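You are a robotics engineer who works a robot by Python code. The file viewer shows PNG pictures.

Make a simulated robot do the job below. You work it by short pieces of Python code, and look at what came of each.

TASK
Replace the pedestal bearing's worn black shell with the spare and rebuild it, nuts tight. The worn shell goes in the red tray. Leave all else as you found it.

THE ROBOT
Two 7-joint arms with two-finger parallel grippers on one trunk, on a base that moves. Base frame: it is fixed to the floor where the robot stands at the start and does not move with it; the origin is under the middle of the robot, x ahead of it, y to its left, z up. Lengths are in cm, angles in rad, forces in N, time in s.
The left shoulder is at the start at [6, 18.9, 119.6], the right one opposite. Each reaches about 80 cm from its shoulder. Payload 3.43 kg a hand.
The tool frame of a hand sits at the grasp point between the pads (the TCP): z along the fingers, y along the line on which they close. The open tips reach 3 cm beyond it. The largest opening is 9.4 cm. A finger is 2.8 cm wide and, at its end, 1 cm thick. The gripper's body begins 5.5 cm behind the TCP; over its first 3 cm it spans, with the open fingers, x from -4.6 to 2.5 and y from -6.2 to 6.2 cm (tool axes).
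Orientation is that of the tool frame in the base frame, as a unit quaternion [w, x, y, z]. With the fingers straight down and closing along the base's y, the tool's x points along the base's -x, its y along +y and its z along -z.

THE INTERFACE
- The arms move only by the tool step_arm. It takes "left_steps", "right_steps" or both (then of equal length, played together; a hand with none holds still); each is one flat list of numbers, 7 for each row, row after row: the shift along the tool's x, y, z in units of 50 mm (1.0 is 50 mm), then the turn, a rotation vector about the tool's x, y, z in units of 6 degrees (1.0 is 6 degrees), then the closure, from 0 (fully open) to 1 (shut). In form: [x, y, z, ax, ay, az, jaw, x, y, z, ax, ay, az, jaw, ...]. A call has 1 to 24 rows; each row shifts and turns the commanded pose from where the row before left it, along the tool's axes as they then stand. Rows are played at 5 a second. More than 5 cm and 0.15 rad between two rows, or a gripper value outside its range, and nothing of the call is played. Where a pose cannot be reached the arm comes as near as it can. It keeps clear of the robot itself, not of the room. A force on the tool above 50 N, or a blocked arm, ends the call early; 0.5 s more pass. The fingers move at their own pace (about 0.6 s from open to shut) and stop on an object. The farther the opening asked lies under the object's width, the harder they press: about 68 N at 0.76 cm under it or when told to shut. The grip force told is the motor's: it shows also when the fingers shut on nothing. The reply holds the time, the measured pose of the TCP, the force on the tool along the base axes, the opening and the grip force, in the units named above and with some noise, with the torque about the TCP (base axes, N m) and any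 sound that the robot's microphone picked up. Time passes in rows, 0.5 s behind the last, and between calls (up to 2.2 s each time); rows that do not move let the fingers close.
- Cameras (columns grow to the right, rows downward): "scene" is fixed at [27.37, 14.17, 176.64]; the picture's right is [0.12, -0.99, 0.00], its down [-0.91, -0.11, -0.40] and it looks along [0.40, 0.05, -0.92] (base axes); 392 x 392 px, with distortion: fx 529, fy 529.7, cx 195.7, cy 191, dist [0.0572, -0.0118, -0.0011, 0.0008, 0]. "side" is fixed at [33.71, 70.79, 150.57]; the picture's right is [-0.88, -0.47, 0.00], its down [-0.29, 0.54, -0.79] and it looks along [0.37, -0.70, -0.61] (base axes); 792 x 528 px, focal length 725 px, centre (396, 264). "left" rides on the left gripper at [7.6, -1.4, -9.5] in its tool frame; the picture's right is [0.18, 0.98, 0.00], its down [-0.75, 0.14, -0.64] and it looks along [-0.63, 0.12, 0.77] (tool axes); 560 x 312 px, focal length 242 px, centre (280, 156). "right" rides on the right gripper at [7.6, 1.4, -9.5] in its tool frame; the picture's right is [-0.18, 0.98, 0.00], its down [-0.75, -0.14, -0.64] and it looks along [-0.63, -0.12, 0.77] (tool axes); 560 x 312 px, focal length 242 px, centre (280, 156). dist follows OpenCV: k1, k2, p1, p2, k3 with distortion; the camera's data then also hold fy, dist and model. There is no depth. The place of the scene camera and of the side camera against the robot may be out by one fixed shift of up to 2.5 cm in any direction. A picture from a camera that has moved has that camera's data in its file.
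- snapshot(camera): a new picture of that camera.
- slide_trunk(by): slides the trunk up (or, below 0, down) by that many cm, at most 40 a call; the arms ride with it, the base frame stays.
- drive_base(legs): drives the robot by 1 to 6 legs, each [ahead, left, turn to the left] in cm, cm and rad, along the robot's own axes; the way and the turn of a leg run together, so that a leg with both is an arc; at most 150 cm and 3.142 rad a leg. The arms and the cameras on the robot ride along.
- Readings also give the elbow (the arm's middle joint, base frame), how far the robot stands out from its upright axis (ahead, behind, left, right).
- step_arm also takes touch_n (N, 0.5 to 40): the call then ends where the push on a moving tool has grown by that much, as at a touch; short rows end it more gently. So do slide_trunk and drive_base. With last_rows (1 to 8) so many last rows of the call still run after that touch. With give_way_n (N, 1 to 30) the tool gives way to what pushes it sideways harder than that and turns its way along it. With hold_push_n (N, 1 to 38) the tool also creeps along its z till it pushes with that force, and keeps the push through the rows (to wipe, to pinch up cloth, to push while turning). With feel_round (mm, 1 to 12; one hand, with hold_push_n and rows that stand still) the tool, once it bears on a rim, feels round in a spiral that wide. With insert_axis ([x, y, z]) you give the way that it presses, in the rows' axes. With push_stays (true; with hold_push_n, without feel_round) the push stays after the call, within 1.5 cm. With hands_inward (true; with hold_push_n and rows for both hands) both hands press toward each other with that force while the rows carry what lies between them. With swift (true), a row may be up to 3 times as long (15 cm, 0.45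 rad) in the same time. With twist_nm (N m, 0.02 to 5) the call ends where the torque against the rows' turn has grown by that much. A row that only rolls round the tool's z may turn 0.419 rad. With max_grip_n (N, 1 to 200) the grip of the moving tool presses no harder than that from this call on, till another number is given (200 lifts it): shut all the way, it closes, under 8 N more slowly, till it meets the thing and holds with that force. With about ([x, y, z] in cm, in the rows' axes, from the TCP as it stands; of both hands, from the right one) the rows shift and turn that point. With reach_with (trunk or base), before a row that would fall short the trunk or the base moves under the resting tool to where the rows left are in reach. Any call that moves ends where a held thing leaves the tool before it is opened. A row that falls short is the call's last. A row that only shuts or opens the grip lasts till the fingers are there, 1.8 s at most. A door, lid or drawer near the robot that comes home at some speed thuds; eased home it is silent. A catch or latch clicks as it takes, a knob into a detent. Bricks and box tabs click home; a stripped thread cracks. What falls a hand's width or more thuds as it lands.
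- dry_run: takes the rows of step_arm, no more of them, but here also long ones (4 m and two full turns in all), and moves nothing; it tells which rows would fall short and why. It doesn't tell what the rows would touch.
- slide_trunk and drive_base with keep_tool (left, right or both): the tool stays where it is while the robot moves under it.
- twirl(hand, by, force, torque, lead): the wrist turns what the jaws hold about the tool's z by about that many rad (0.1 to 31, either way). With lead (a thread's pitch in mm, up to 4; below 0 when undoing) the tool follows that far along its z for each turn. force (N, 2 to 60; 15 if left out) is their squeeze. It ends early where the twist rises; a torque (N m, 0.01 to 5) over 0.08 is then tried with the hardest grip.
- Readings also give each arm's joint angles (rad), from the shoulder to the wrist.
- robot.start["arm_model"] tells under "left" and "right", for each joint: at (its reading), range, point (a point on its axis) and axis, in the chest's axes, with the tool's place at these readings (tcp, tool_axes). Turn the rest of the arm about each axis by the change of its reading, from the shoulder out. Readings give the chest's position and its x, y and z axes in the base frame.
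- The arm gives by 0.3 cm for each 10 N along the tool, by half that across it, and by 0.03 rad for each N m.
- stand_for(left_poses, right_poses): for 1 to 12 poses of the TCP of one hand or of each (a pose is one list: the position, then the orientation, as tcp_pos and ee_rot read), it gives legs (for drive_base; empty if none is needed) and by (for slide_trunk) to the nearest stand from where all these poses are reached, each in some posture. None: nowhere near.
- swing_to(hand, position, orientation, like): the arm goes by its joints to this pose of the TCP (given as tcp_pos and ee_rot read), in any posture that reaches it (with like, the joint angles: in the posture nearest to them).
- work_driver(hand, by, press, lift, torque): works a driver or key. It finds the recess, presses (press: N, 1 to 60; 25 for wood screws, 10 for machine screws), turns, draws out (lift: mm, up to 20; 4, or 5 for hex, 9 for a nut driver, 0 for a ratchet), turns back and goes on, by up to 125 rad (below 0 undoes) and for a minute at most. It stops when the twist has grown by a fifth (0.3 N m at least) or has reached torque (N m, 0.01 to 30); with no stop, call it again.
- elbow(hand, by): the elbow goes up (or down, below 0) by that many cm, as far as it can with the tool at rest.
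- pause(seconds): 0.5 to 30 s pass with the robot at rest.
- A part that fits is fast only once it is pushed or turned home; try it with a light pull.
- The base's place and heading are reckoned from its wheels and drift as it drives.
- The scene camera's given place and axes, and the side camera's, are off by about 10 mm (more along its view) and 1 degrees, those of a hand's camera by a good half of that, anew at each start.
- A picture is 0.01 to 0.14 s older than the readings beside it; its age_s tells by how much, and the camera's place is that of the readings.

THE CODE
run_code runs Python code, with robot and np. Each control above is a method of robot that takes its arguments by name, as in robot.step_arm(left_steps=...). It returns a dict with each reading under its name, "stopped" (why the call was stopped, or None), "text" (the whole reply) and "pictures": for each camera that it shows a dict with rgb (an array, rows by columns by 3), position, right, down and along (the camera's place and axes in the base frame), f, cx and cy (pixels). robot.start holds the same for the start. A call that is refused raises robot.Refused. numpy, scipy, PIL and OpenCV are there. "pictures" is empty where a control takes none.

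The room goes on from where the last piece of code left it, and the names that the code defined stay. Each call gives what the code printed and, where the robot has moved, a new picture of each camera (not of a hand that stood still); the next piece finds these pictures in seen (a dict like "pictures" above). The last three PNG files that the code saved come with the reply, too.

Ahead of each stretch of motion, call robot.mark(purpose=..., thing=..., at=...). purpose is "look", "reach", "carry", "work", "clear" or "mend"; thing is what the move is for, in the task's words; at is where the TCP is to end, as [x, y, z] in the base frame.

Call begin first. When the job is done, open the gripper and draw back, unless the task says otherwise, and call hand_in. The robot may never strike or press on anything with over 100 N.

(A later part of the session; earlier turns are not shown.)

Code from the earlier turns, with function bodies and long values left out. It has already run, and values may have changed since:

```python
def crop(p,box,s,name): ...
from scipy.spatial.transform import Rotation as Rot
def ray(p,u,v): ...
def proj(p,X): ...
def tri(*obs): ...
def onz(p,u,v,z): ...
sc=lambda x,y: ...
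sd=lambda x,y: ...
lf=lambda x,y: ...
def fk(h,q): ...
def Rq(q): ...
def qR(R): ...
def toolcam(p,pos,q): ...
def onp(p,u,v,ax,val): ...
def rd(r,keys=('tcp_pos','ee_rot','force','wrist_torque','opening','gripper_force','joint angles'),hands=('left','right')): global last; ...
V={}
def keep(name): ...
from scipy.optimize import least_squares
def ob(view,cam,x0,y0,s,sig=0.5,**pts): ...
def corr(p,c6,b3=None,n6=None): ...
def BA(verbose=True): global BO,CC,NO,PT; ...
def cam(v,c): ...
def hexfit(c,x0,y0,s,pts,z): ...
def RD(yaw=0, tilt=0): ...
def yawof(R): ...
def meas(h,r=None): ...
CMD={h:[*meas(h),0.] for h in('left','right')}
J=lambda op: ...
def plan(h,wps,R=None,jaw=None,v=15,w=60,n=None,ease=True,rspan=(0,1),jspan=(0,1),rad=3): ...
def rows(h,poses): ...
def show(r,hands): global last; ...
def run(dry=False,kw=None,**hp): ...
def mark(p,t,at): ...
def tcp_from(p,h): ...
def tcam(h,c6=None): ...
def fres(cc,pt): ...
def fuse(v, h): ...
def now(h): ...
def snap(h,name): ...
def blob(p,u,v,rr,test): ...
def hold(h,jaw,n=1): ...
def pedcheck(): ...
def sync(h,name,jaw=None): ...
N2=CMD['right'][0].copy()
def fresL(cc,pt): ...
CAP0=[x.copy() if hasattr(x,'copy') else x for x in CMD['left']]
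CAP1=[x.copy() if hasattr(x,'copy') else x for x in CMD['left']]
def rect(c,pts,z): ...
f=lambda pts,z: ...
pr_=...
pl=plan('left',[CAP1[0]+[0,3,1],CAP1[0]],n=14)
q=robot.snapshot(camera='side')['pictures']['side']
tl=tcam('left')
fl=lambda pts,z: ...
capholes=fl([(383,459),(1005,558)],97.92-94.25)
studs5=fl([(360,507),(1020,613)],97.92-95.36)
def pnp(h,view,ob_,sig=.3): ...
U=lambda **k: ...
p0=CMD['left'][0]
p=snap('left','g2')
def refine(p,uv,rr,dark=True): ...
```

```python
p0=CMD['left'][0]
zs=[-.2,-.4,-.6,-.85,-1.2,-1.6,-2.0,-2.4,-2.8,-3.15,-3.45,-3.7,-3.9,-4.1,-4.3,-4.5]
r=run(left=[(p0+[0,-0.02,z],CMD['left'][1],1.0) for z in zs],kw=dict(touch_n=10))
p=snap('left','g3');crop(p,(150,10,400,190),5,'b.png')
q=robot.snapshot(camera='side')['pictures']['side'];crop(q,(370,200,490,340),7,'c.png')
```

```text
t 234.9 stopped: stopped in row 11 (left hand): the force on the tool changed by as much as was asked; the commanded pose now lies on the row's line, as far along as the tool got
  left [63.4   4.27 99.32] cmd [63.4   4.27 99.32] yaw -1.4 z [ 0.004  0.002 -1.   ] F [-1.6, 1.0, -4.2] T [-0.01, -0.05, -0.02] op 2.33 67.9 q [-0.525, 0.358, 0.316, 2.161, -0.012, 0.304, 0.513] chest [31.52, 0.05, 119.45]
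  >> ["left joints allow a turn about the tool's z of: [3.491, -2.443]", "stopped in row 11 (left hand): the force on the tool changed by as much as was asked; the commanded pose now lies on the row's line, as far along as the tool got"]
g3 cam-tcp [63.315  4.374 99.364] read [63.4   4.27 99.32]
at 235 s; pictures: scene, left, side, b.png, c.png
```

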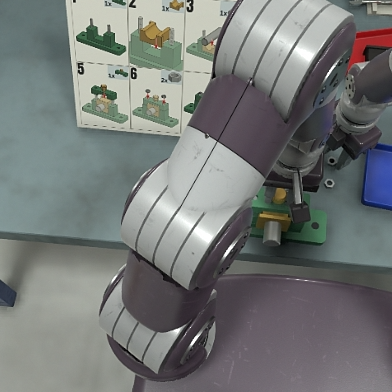

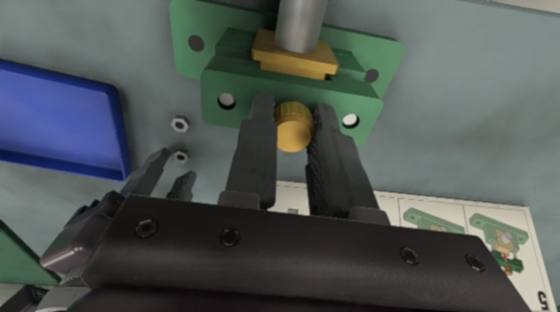

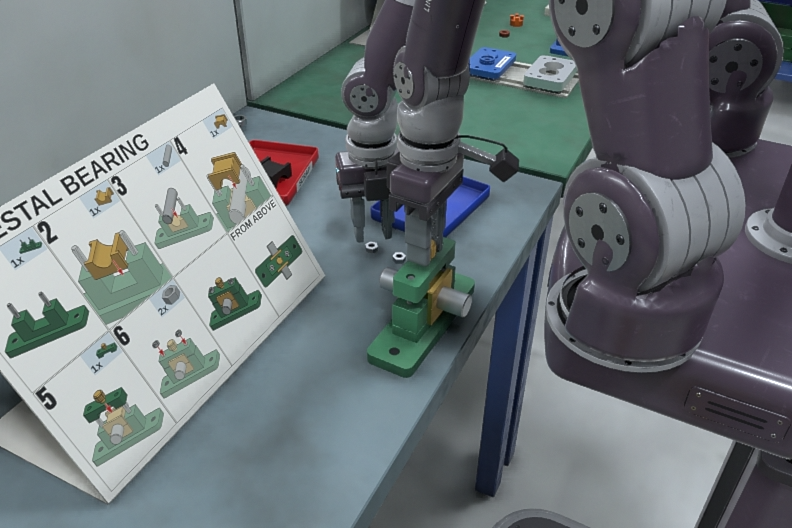

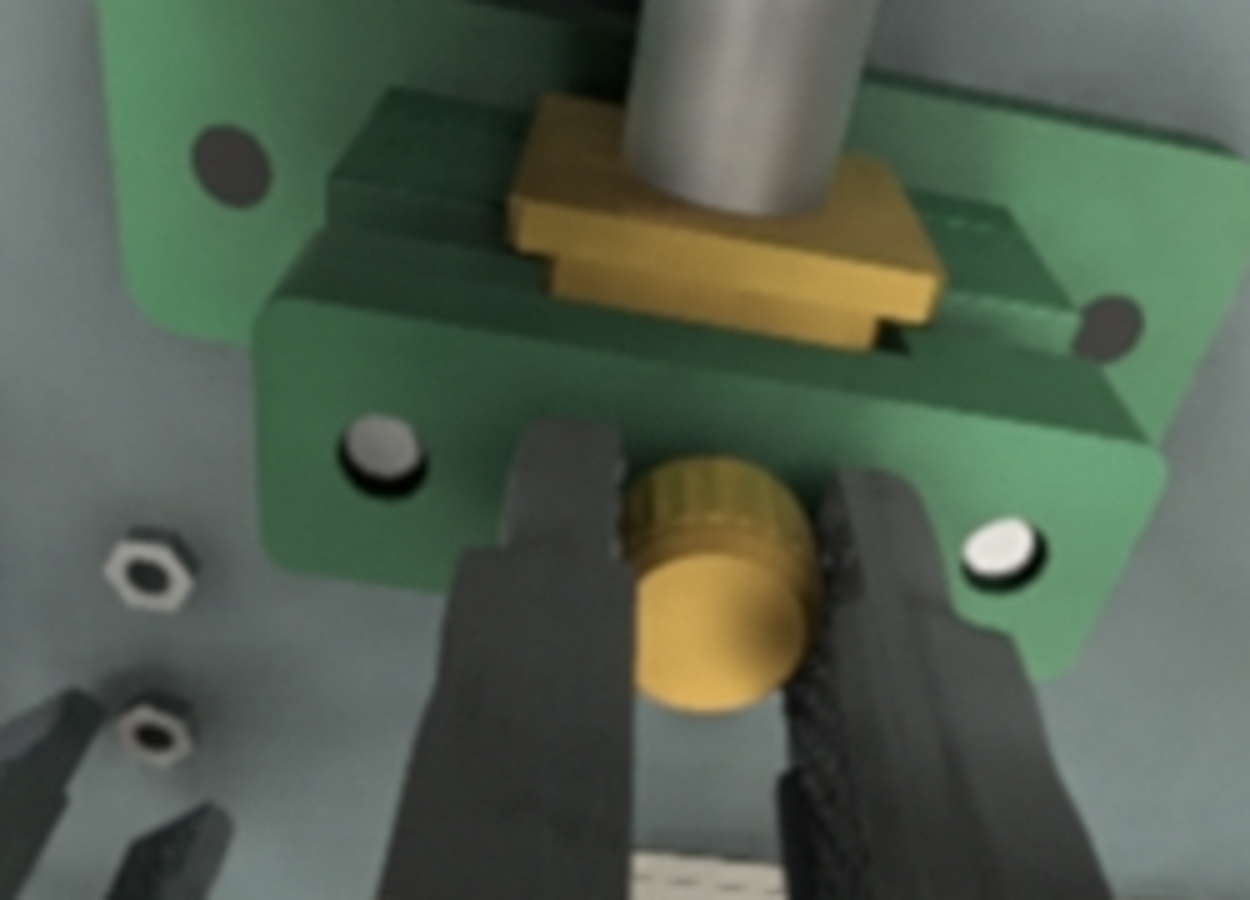

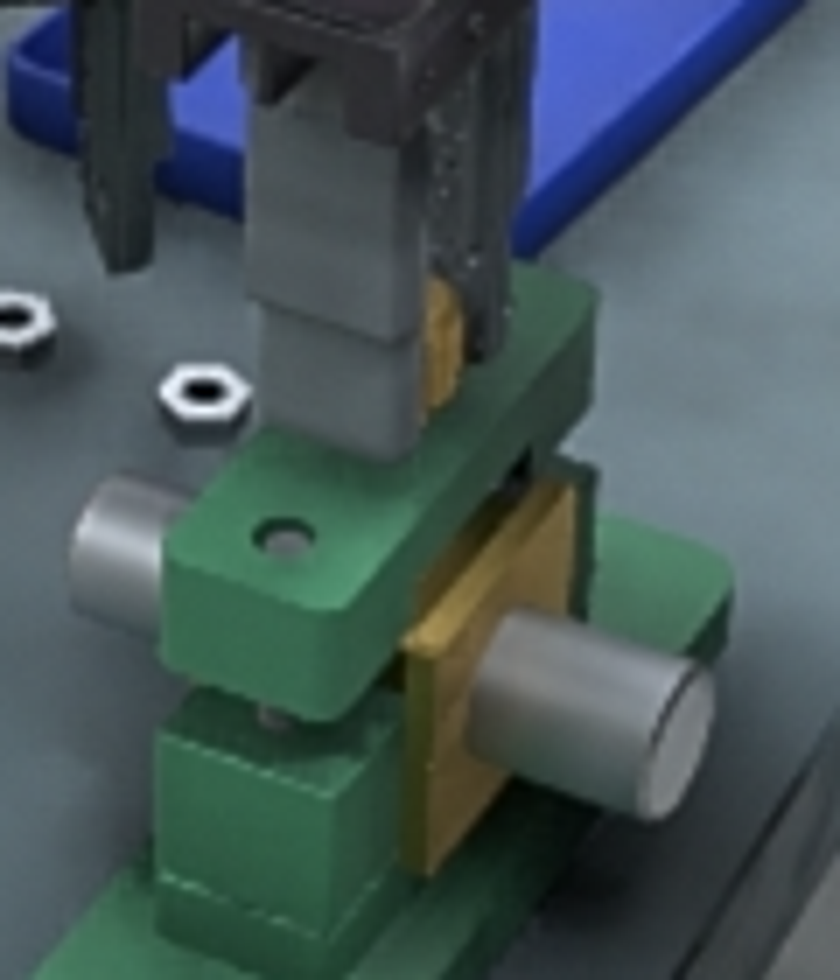

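```python
t,R=pnp('left','g3',U(holeR=(231,167),n1=(149,576),n2=(153,735),holeL=(1109,329)))
print('  hole bottoms',[t+R@(x+[0,0,2.7]) for x in capholes])
CMD['left'][0]=t;CMD['left'][1]=R
g=np.array([63.24,4.19,t[2]])
r=run(left=[(g+[0,0,z],RD(-1.4),1.0) for z in(0.03,0.0,-.15,-.3,-.5,-.75,-1.0,-1.2,-1.4,-1.6,-1.8)],kw=dict(touch_n=10))
p=snap('left','g4');crop(p,(150,10,400,190),5,'b.png')
q=robot.snapshot(camera='side')['pictures']['side'];crop(q,(370,200,490,340),7,'c.png')
```

```text
g3 tcp [63.297  4.192 99.314] yaw -1.37 [ 0.003  0.001 -1.   ] cost 3.6
  hole bottoms [array([63.154,  0.35 , 92.939]), array([63.281,  8.098, 92.949])]
t 237.9 stopped: stopped in row 11 (left hand): the force on the tool changed by as much as was asked; the commanded pose now lies on the row's line, as far along as the tool got
  left [63.31  4.15 97.79] cmd [63.31  4.15 97.79] yaw -1.4 z [-0.002  0.002 -1.   ] F [0.8, -0.1, -4.7] T [0.01, -0.03, 0.0] op 2.33 68.1 q [-0.525, 0.394, 0.339, 2.145, -0.007, 0.262, 0.506] chest [31.55, 0.06, 119.46]
  >> ["left joints allow a turn about the tool's z of: [3.491, -2.443]", "stopped in row 11 (left hand): the force on the tool changed by as much as was asked; the commanded pose now lies on the row's line, as far along as the tool got"]
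g4 cam-tcp [63.277  4.285 97.982] read [63.31  4.15 97.79]
at 238 s; pictures: scene, left, side, b.png, c.png
```

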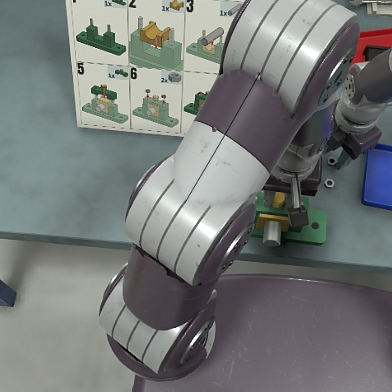

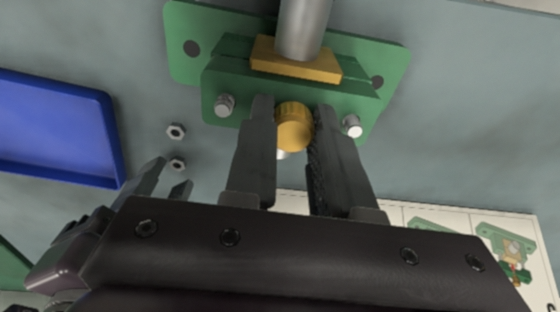

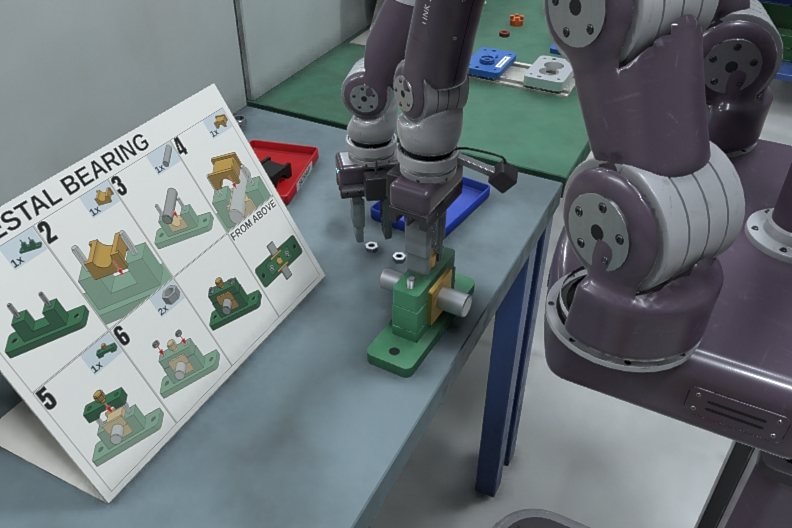

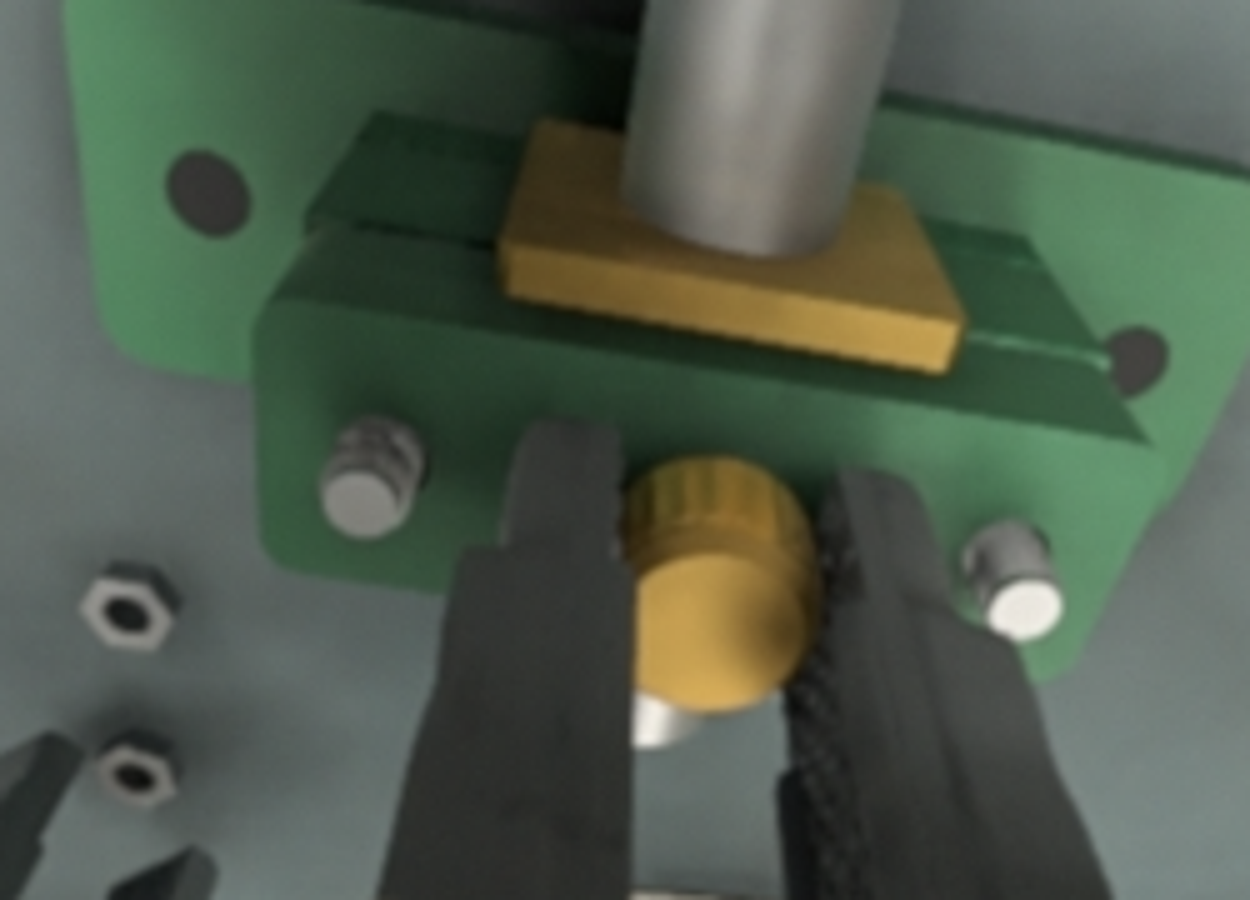

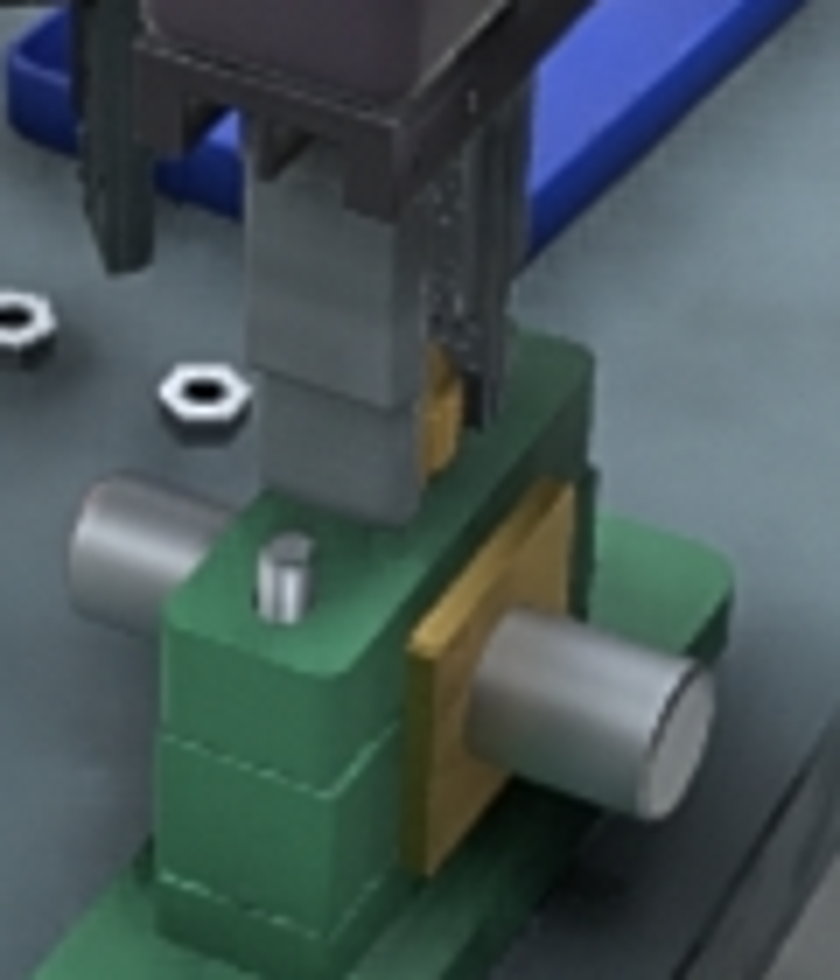

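```python
sync('left','g4');CMD['left'][1]=RD(-1.4)
mark('clear','bearing cap',[68,30,109])
r=run(left=hold('left',J(3.8),1))
p0=CMD['left'][0]
r=run(left=plan('left',[p0+[0,0,6.5],[68,30,109]],RD(0),0.,n=14,jspan=(.2,.8),rad=2.5))
p=snap('right','h1');crop(p,(220,30,380,170),8,'a.png');c=cam('h1','right');print((proj(c,PT['n2'])-[220,30])*8)
q=robot.snapshot(camera='side')['pictures']['side'];crop(q,(370,200,490,340),7,'c.png')
```

```text
t 238.4 stopped: None
  left [63.33  4.11 97.83] cmd [63.294  4.218 97.886] yaw -1.4 z [-0.002  0.002 -1.   ] F [-0.2, -0.2, 0.5] T [0.0, -0.01, -0.01] op 3.82 0.0 q [-0.525, 0.394, 0.339, 2.145, -0.005, 0.264, 0.504] chest [31.55, 0.04, 119.47]
  >> ["left joints allow a turn about the tool's z of: [3.491, -2.443]"]
t 242.2 stopped: None
  left [ 68.03  29.94 108.84] cmd [ 68.  30. 109.] yaw -0.3 z [-0.    -0.006 -1.   ] F [0.1, -0.6, -0.1] T [0.01, 0.0, -0.02] op 9.4 0.0 q [0.344, 0.216, 0.176, 2.072, 0.007, 0.677, -0.356] chest [31.61, 0.22, 119.42]
  >> ["left joints allow a turn about the tool's z of: [2.618, -3.316]"]
h1 cam-tcp [77.296 -6.945 90.416] read [77.26 -6.94 90.41]
[468.991 579.66 ]
at 242 s; pictures: scene, left, side, a.png, c.png
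```

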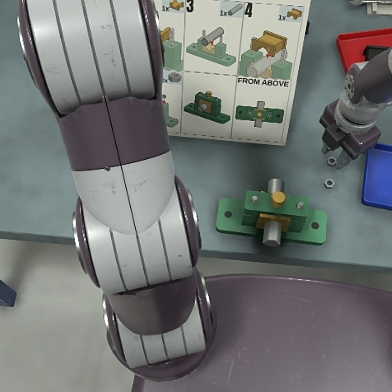

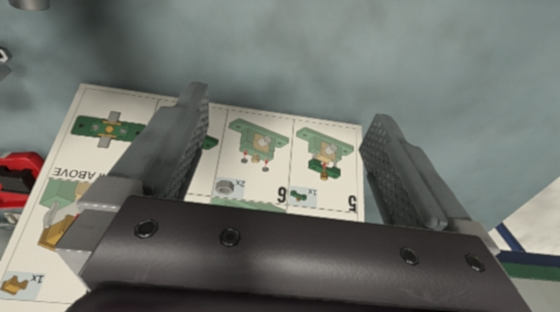

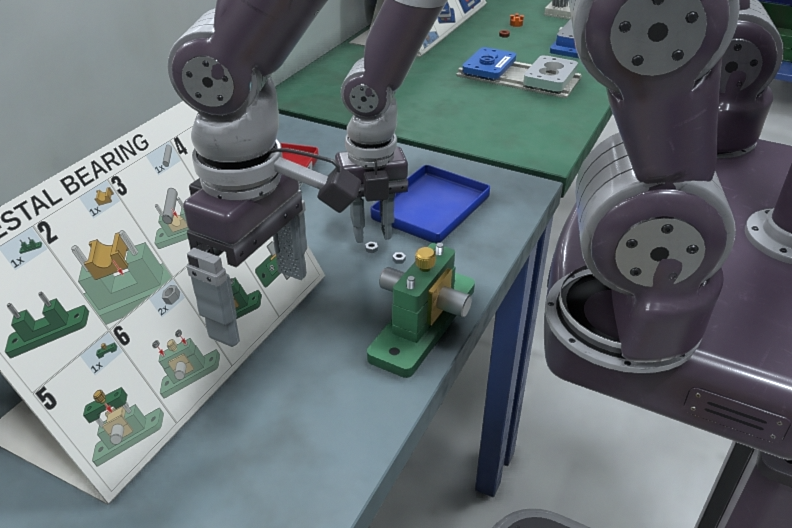

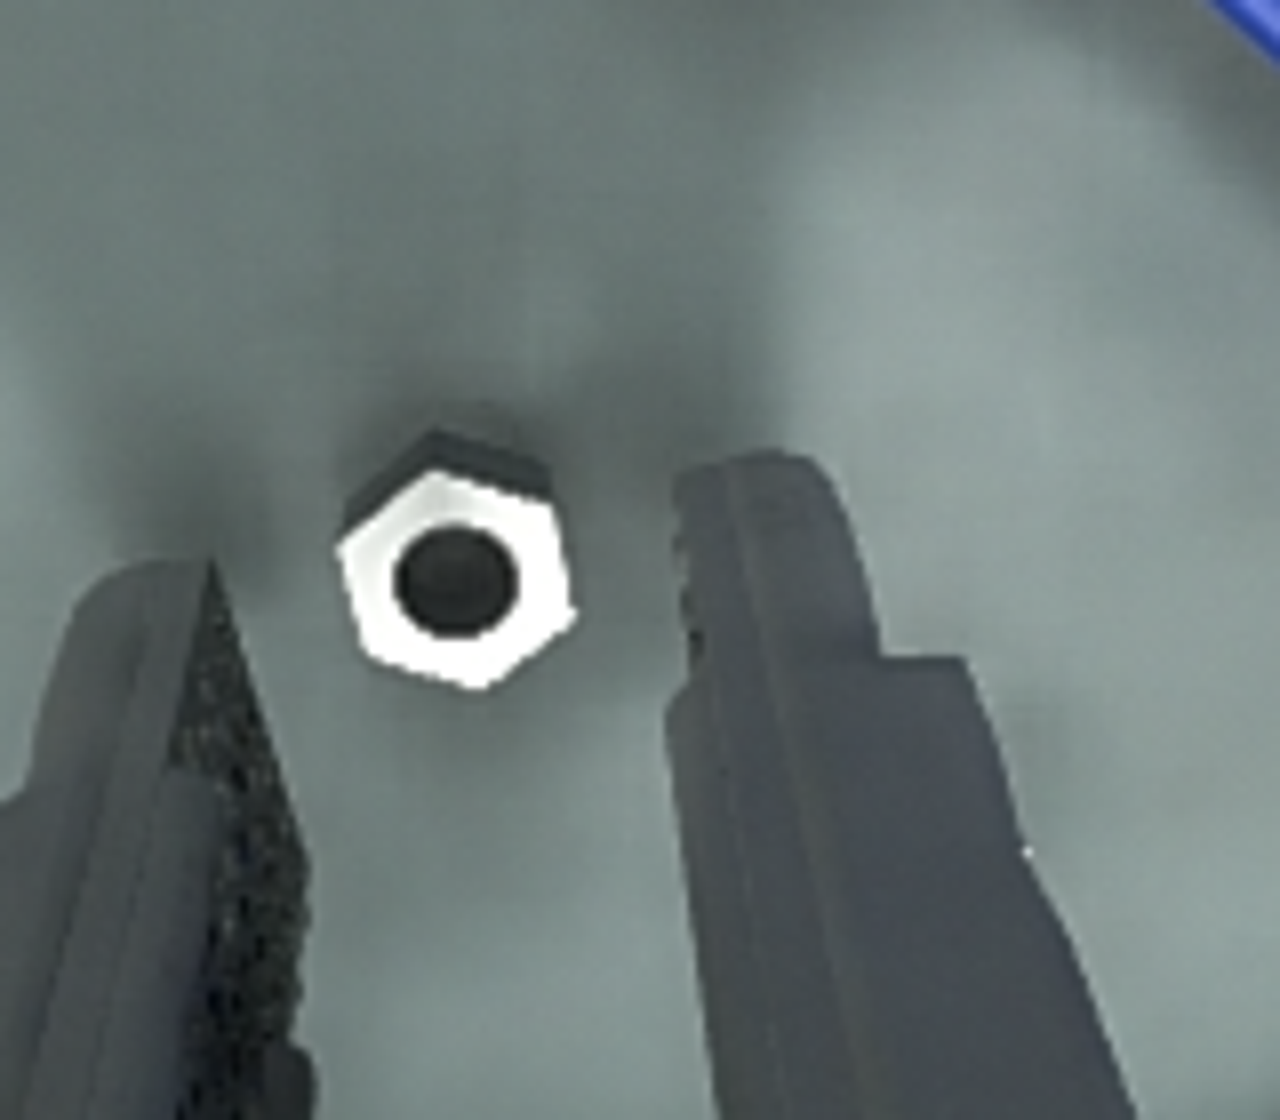

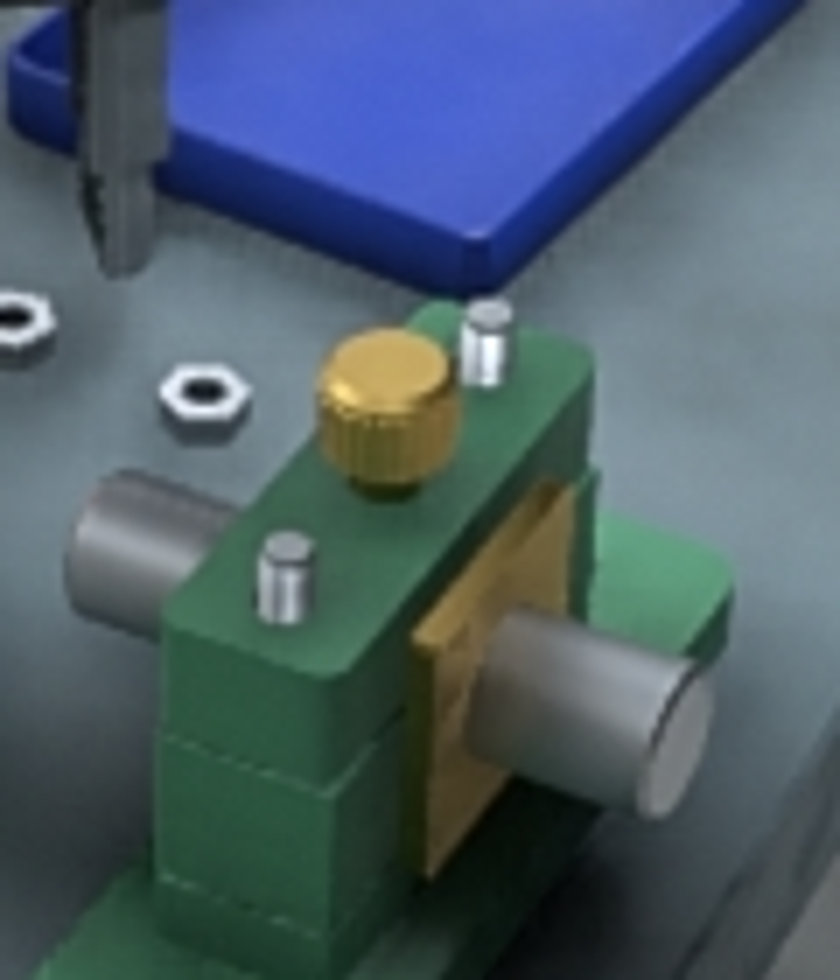

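```python
tc=tcam('right');sync('right','h1',J(3.08))
zz=CMD['right'][0][2]-PT['n2'][2];off=onz(tc,220+456/8,30+582/8,zz);print(off)
hexfit(tc,220,30,8,[(436,470),(552,506),(577,614),(480,692),(366,655),(337,548)],zz)
CMD['right'][0]=PT['n2']-CMD['right'][1]@off
tgt=np.r_[PT['n2'][:2],88.22]
mark('reach','left nut',tgt)
r=run(right=plan('right',[tgt],RD(130),J(2.6),n=6),kw=dict(touch_n=5))
p=snap('right','h2');crop(p,(220,30,380,170),8,'a.png')
print('ideal',(proj(tc,[0,0,88.22-PT['n2'][2]])-[220,30])*8)
```

```text
[-0.064 -0.195  4.657]
centre [-0.077 -0.182  4.657] AF 1.7347314873812942 corner deg -0.309063440407191 [   1.551   59.025  117.088 -178.9   -119.589  -61.044]
t 243.7 stopped: None
  right [77.31 -6.9  88.22] cmd [77.312 -6.839 88.22 ] yaw 129.9 z [ 0. -0. -1.] F [0.5, 0.0, -0.1] T [-0.01, -0.01, 0.03] op 2.78 0.0 q [-0.286, 0.73, 0.59, 1.386, -0.002, 0.433, -1.977] chest [31.61, 0.21, 119.42]
  >> ["right joints allow a turn about the tool's z of: [4.887, -0.873]"]
h2 cam-tcp [77.41  -6.929 88.283] read [77.31 -6.9  88.22]
ideal [478.093 717.345]
at 244 s; pictures: scene, right, side, a.png
```

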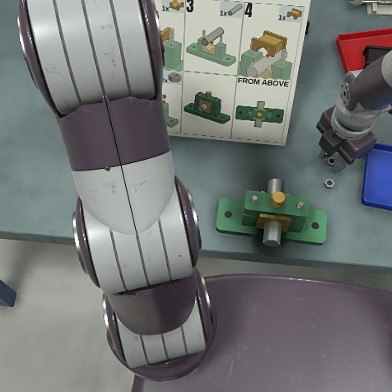

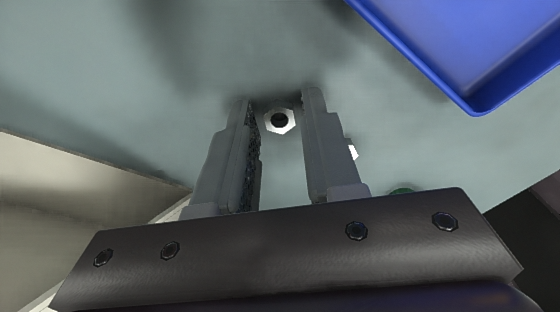

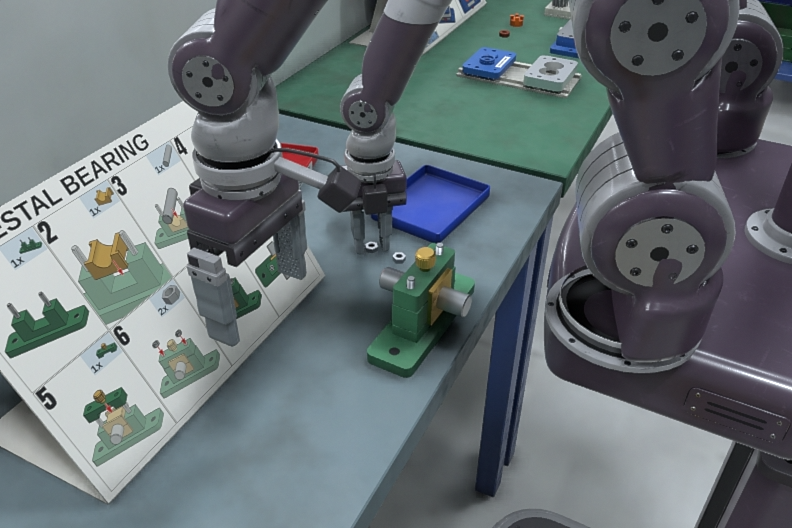

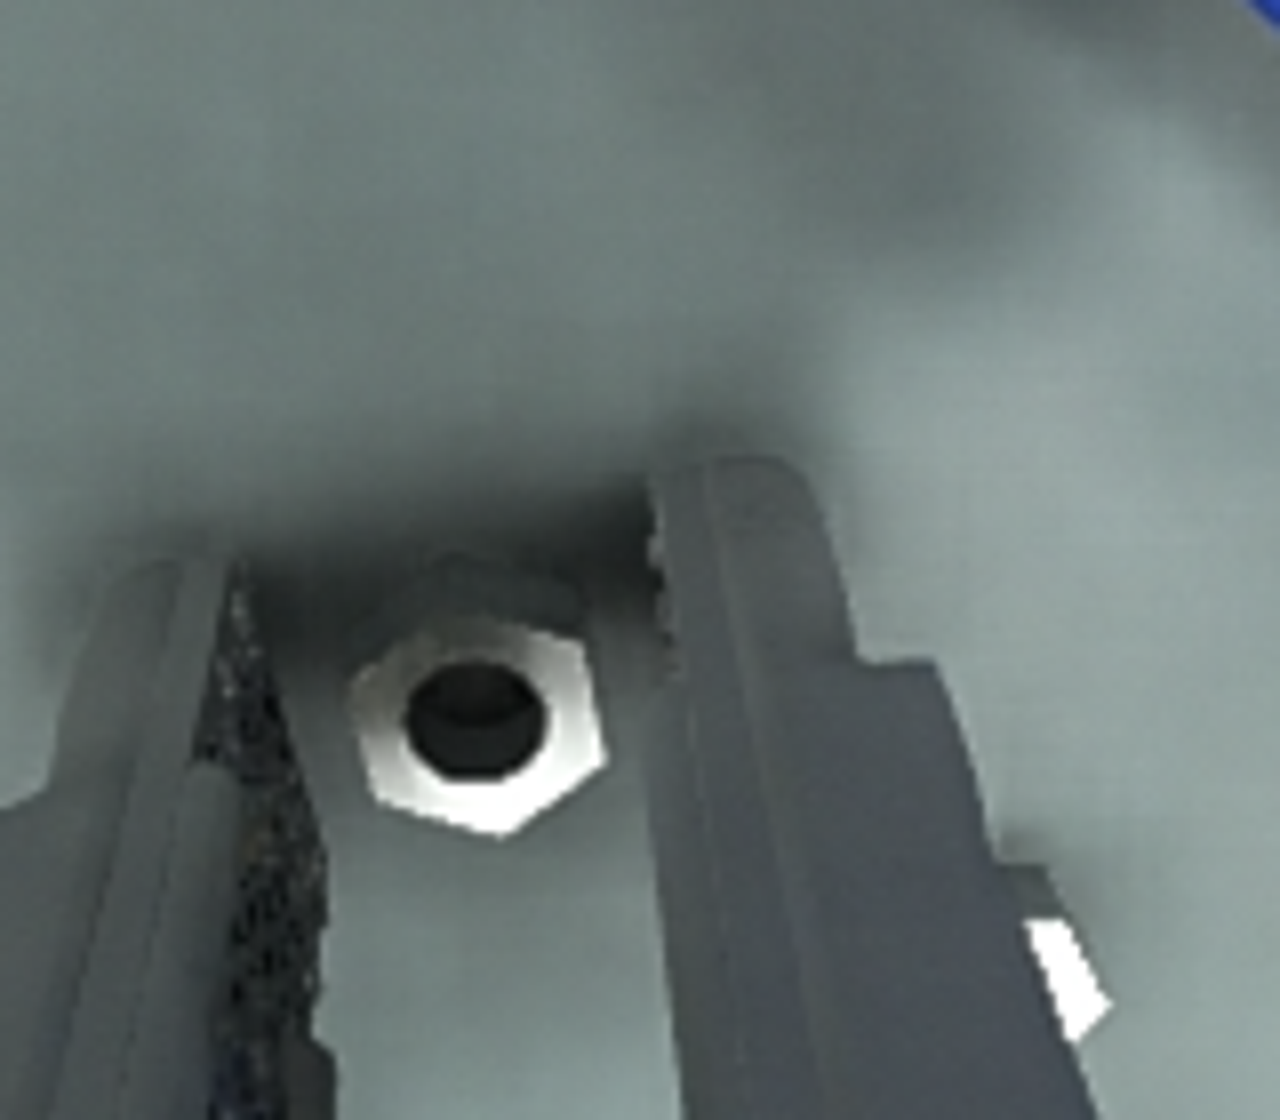

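```python
SL=np.array([63.265,8.07,0]);SR=np.array([63.095,0.30,0])
mark('carry','left nut',SL+[0,0,98.4])
r=run(right=hold('right',1.0,1))
p0=CMD['right'][0]
r=run(right=plan('right',[p0+[0,0,8],[73.5,-2.5,102],SL+[0,0,102.3],SL+[0,0,98.85]],RD(195),n=18,rspan=(.08,.9),rad=2))
p=snap('right','h3');crop(p,(200,10,440,170),5,'a.png');c=cam('h3','right')
for n in('studR','studL','holeL','knob'):print(n,(proj(c,PT[n])-[200,10])*5)
crop(robot.snapshot(camera='side')['pictures']['side'],(370,220,470,320),8,'b.png')
```

```text
t 244.2 stopped: None
  right [77.31 -6.83 88.39] cmd [77.312 -6.839 88.22 ] yaw 129.8 z [-0.002  0.001 -1.   ] F [-0.3, 0.4, 0.5] T [0.01, -0.01, -0.01] op 1.61 68.5 q [-0.288, 0.731, 0.588, 1.386, -0.002, 0.436, -1.976] chest [31.61, 0.21, 119.42]
  >> ["right joints allow a turn about the tool's z of: [4.887, -0.873]"]
t 248.9 stopped: None
  right [63.28  8.04 98.88] cmd [63.265  8.07  98.85 ] yaw -165.1 z [ 0.    -0.002 -1.   ] F [0.3, -0.1, 0.0] T [0.01, -0.03, 0.04] op 1.61 67.7 q [-0.803, 0.351, 0.585, 1.674, -0.003, 0.531, -2.594] chest [31.5, 0.27, 119.56]
  >> ["right joints allow a turn about the tool's z of: [5.585, -0.349]"]
h3 cam-tcp [63.328  8.01  98.939] read [63.28  8.04 98.88]
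studR [1013.497  552.784]
studL [393.852 501.165]
holeL [160.798 231.873]
knob [731.701 589.033]
at 249 s; pictures: scene, right, side, a.png, b.png
```

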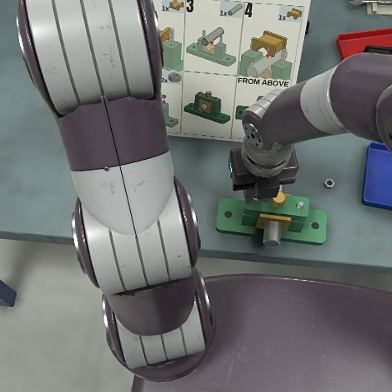

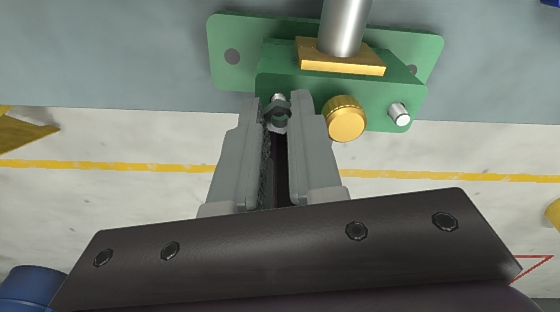

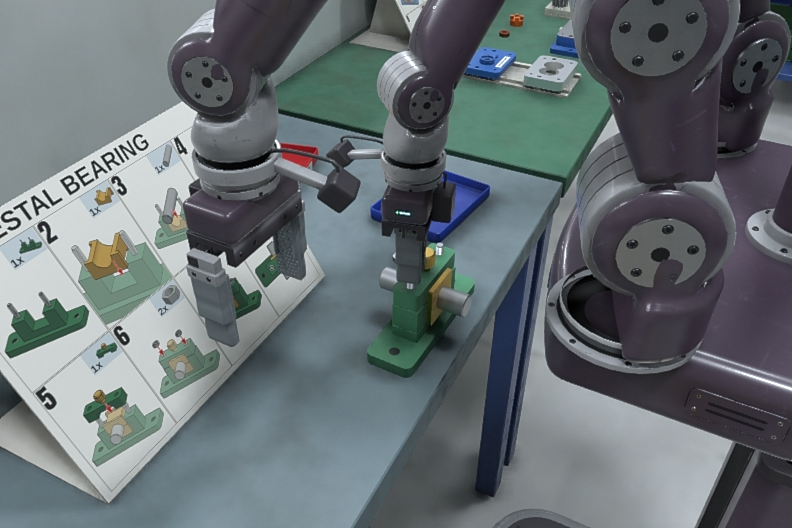

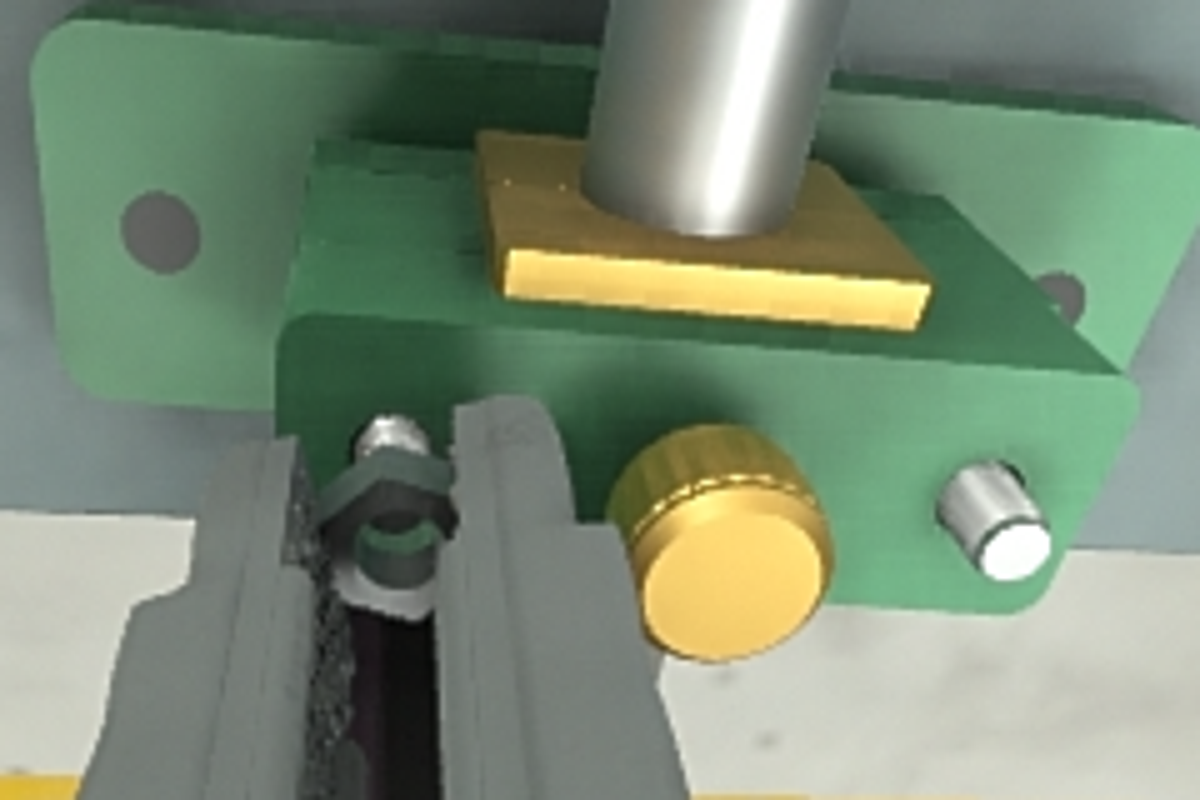

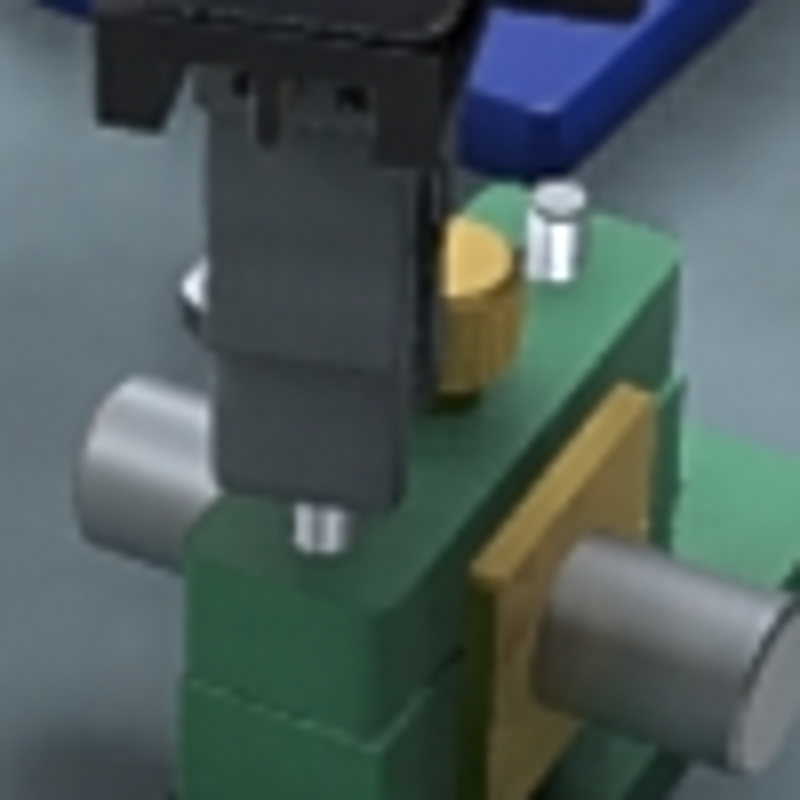

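```python
U2=lambda **k:{n:np.array([200+x/5,10+y/5]) for n,(x,y) in k.items()}
t,R=pnp('right','h3',U2(studR=(1015,552),holeL=(161,232)))
nut=onz(tc,200+397/5,10+549/5,2.45);print('nut in tool',nut,'stud in tool',R.T@(PT['studL']-t))
CMD['right'][0]=t
g=SL-R@np.r_[nut[:2],3.1]*[1,1,0];print(g)
r=run(right=[(g+[0,0,z],RD(195),1.0) for z in(98.8,98.68,98.56,98.44,98.32,98.2,98.08,97.96)],kw=dict(touch_n=4))
p=snap('right','h4');crop(p,(200,10,440,170),5,'a.png')
```

```text
h3 tcp [63.294  8.035 98.903] yaw -165.11 [ 0.001 -0.001 -1.   ] cost 0.1
nut in tool [ 0.004 -0.02   2.45 ] stud in tool [-0.012 -0.054  3.576]
[63.263  8.054  0.   ]
t 251.1 stopped: stopped in row 8 (right hand): the force on the tool changed by as much as was asked; the commanded pose now lies on the row's line, as far along as the tool got
  right [63.28  8.1  98.16] cmd [63.28  8.1  98.16] yaw -165.1 z [ 0.    -0.002 -1.   ] F [-0.6, 0.1, -0.2] T [0.01, 0.02, 0.0] op 1.61 68.3 q [-0.805, 0.367, 0.593, 1.667, -0.003, 0.515, -2.592] chest [31.49, 0.27, 119.56]
  >> ["right joints allow a turn about the tool's z of: [5.585, -0.349]", "stopped in row 8 (right hand): the force on the tool changed by as much as was asked; the commanded pose now lies on the row's line, as far along as the tool got"]
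h4 cam-tcp [63.259  8.201 98.052] read [63.28  8.1  98.16]
at 251 s; pictures: scene, right, side, a.png
```

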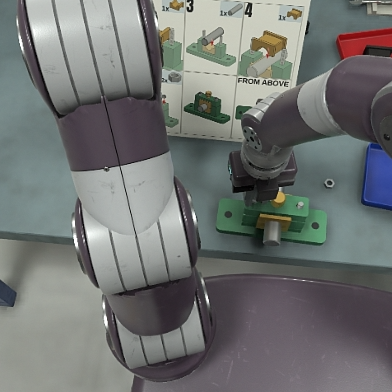

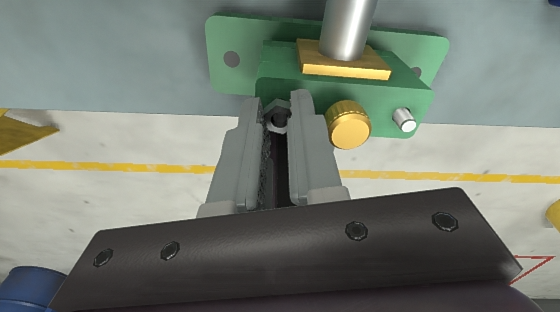

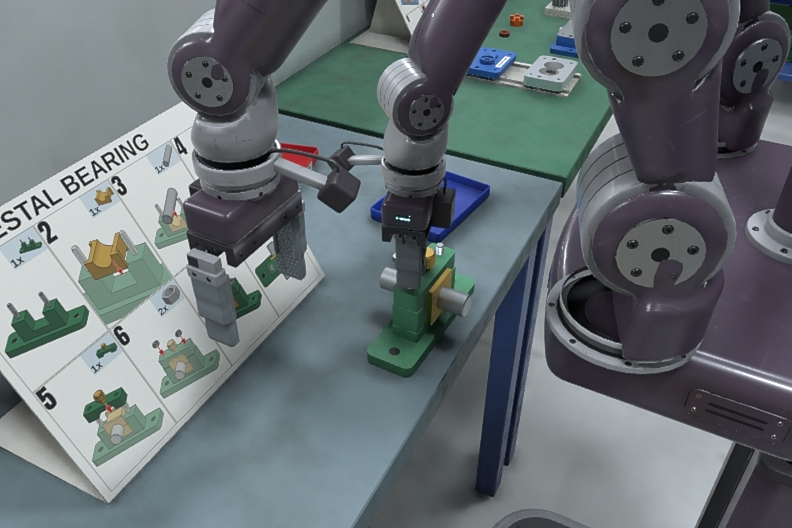

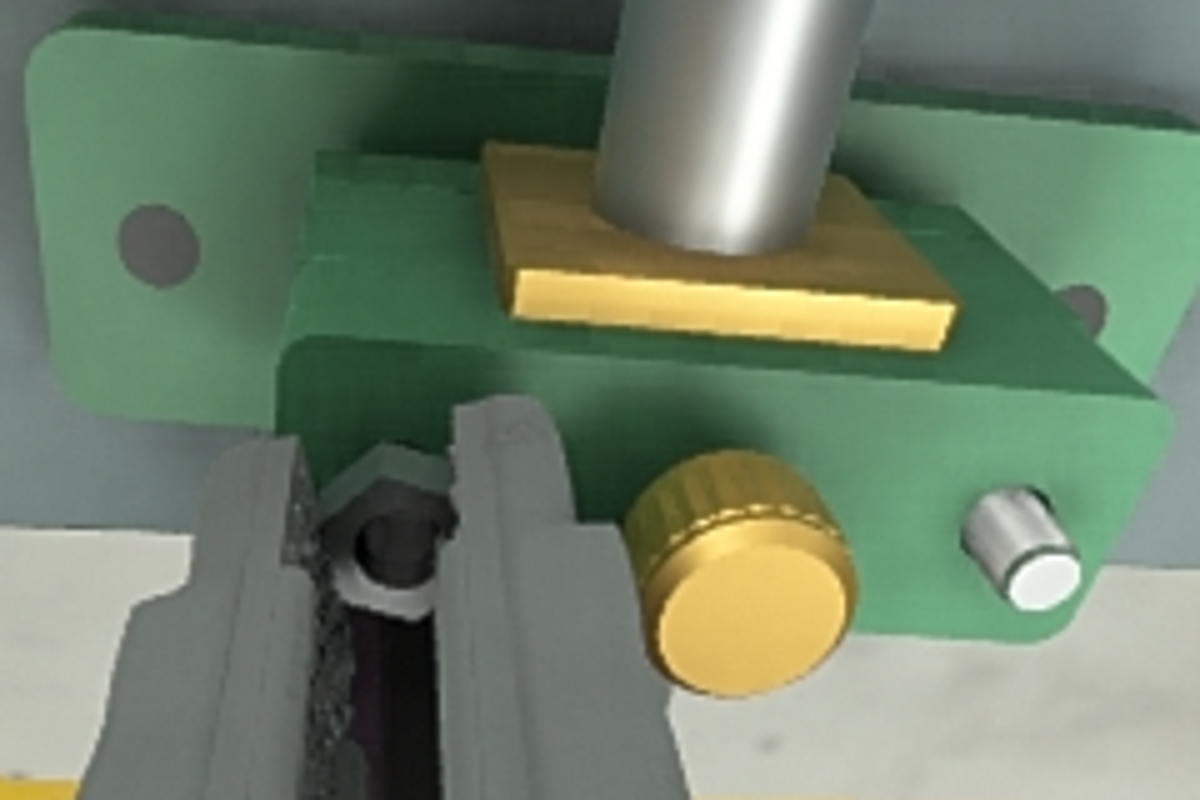

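```python
mark('work','left nut',SL+[0,0,97.4])
r=robot.twirl(hand='right',by=25.1,force=25,torque=0.08,lead=1.5);show(r,['right'])
p=snap('right','h5');crop(p,(200,10,400,170),6,'a.png');pedcheck()
crop(robot.snapshot(camera='side')['pictures']['side'],(370,220,470,320),8,'b.png')
```

```text
t 303.3 stopped: None
  right [63.33  7.93 97.81] cmd [63.28  8.1  98.16] yaw 16.0 z [-0.002 -0.012 -1.   ] F [0.1, -0.6, -0.2] T [-0.01, 0.0, -0.02] op 2.64 0.1 q [-0.808, 0.386, 0.59, 1.66, -0.016, 0.517, 0.543] chest [31.51, 0.27, 119.57]
  >> ['fingers rolled: 25.098', 'strokes: 9']
h5 cam-tcp [63.304  8.038 97.806] read [63.33  7.93 97.81]
side holeL [394.22 351.17  67.  ] [394.41 351.31  53.  ] scene [228.55 214.43  44.  ] [228.5  214.67  35.  ] [315.11 225.76  31.  ] [315.06 225.5   32.  ]
at 303 s; pictures: scene, right, side, a.png, b.png
```

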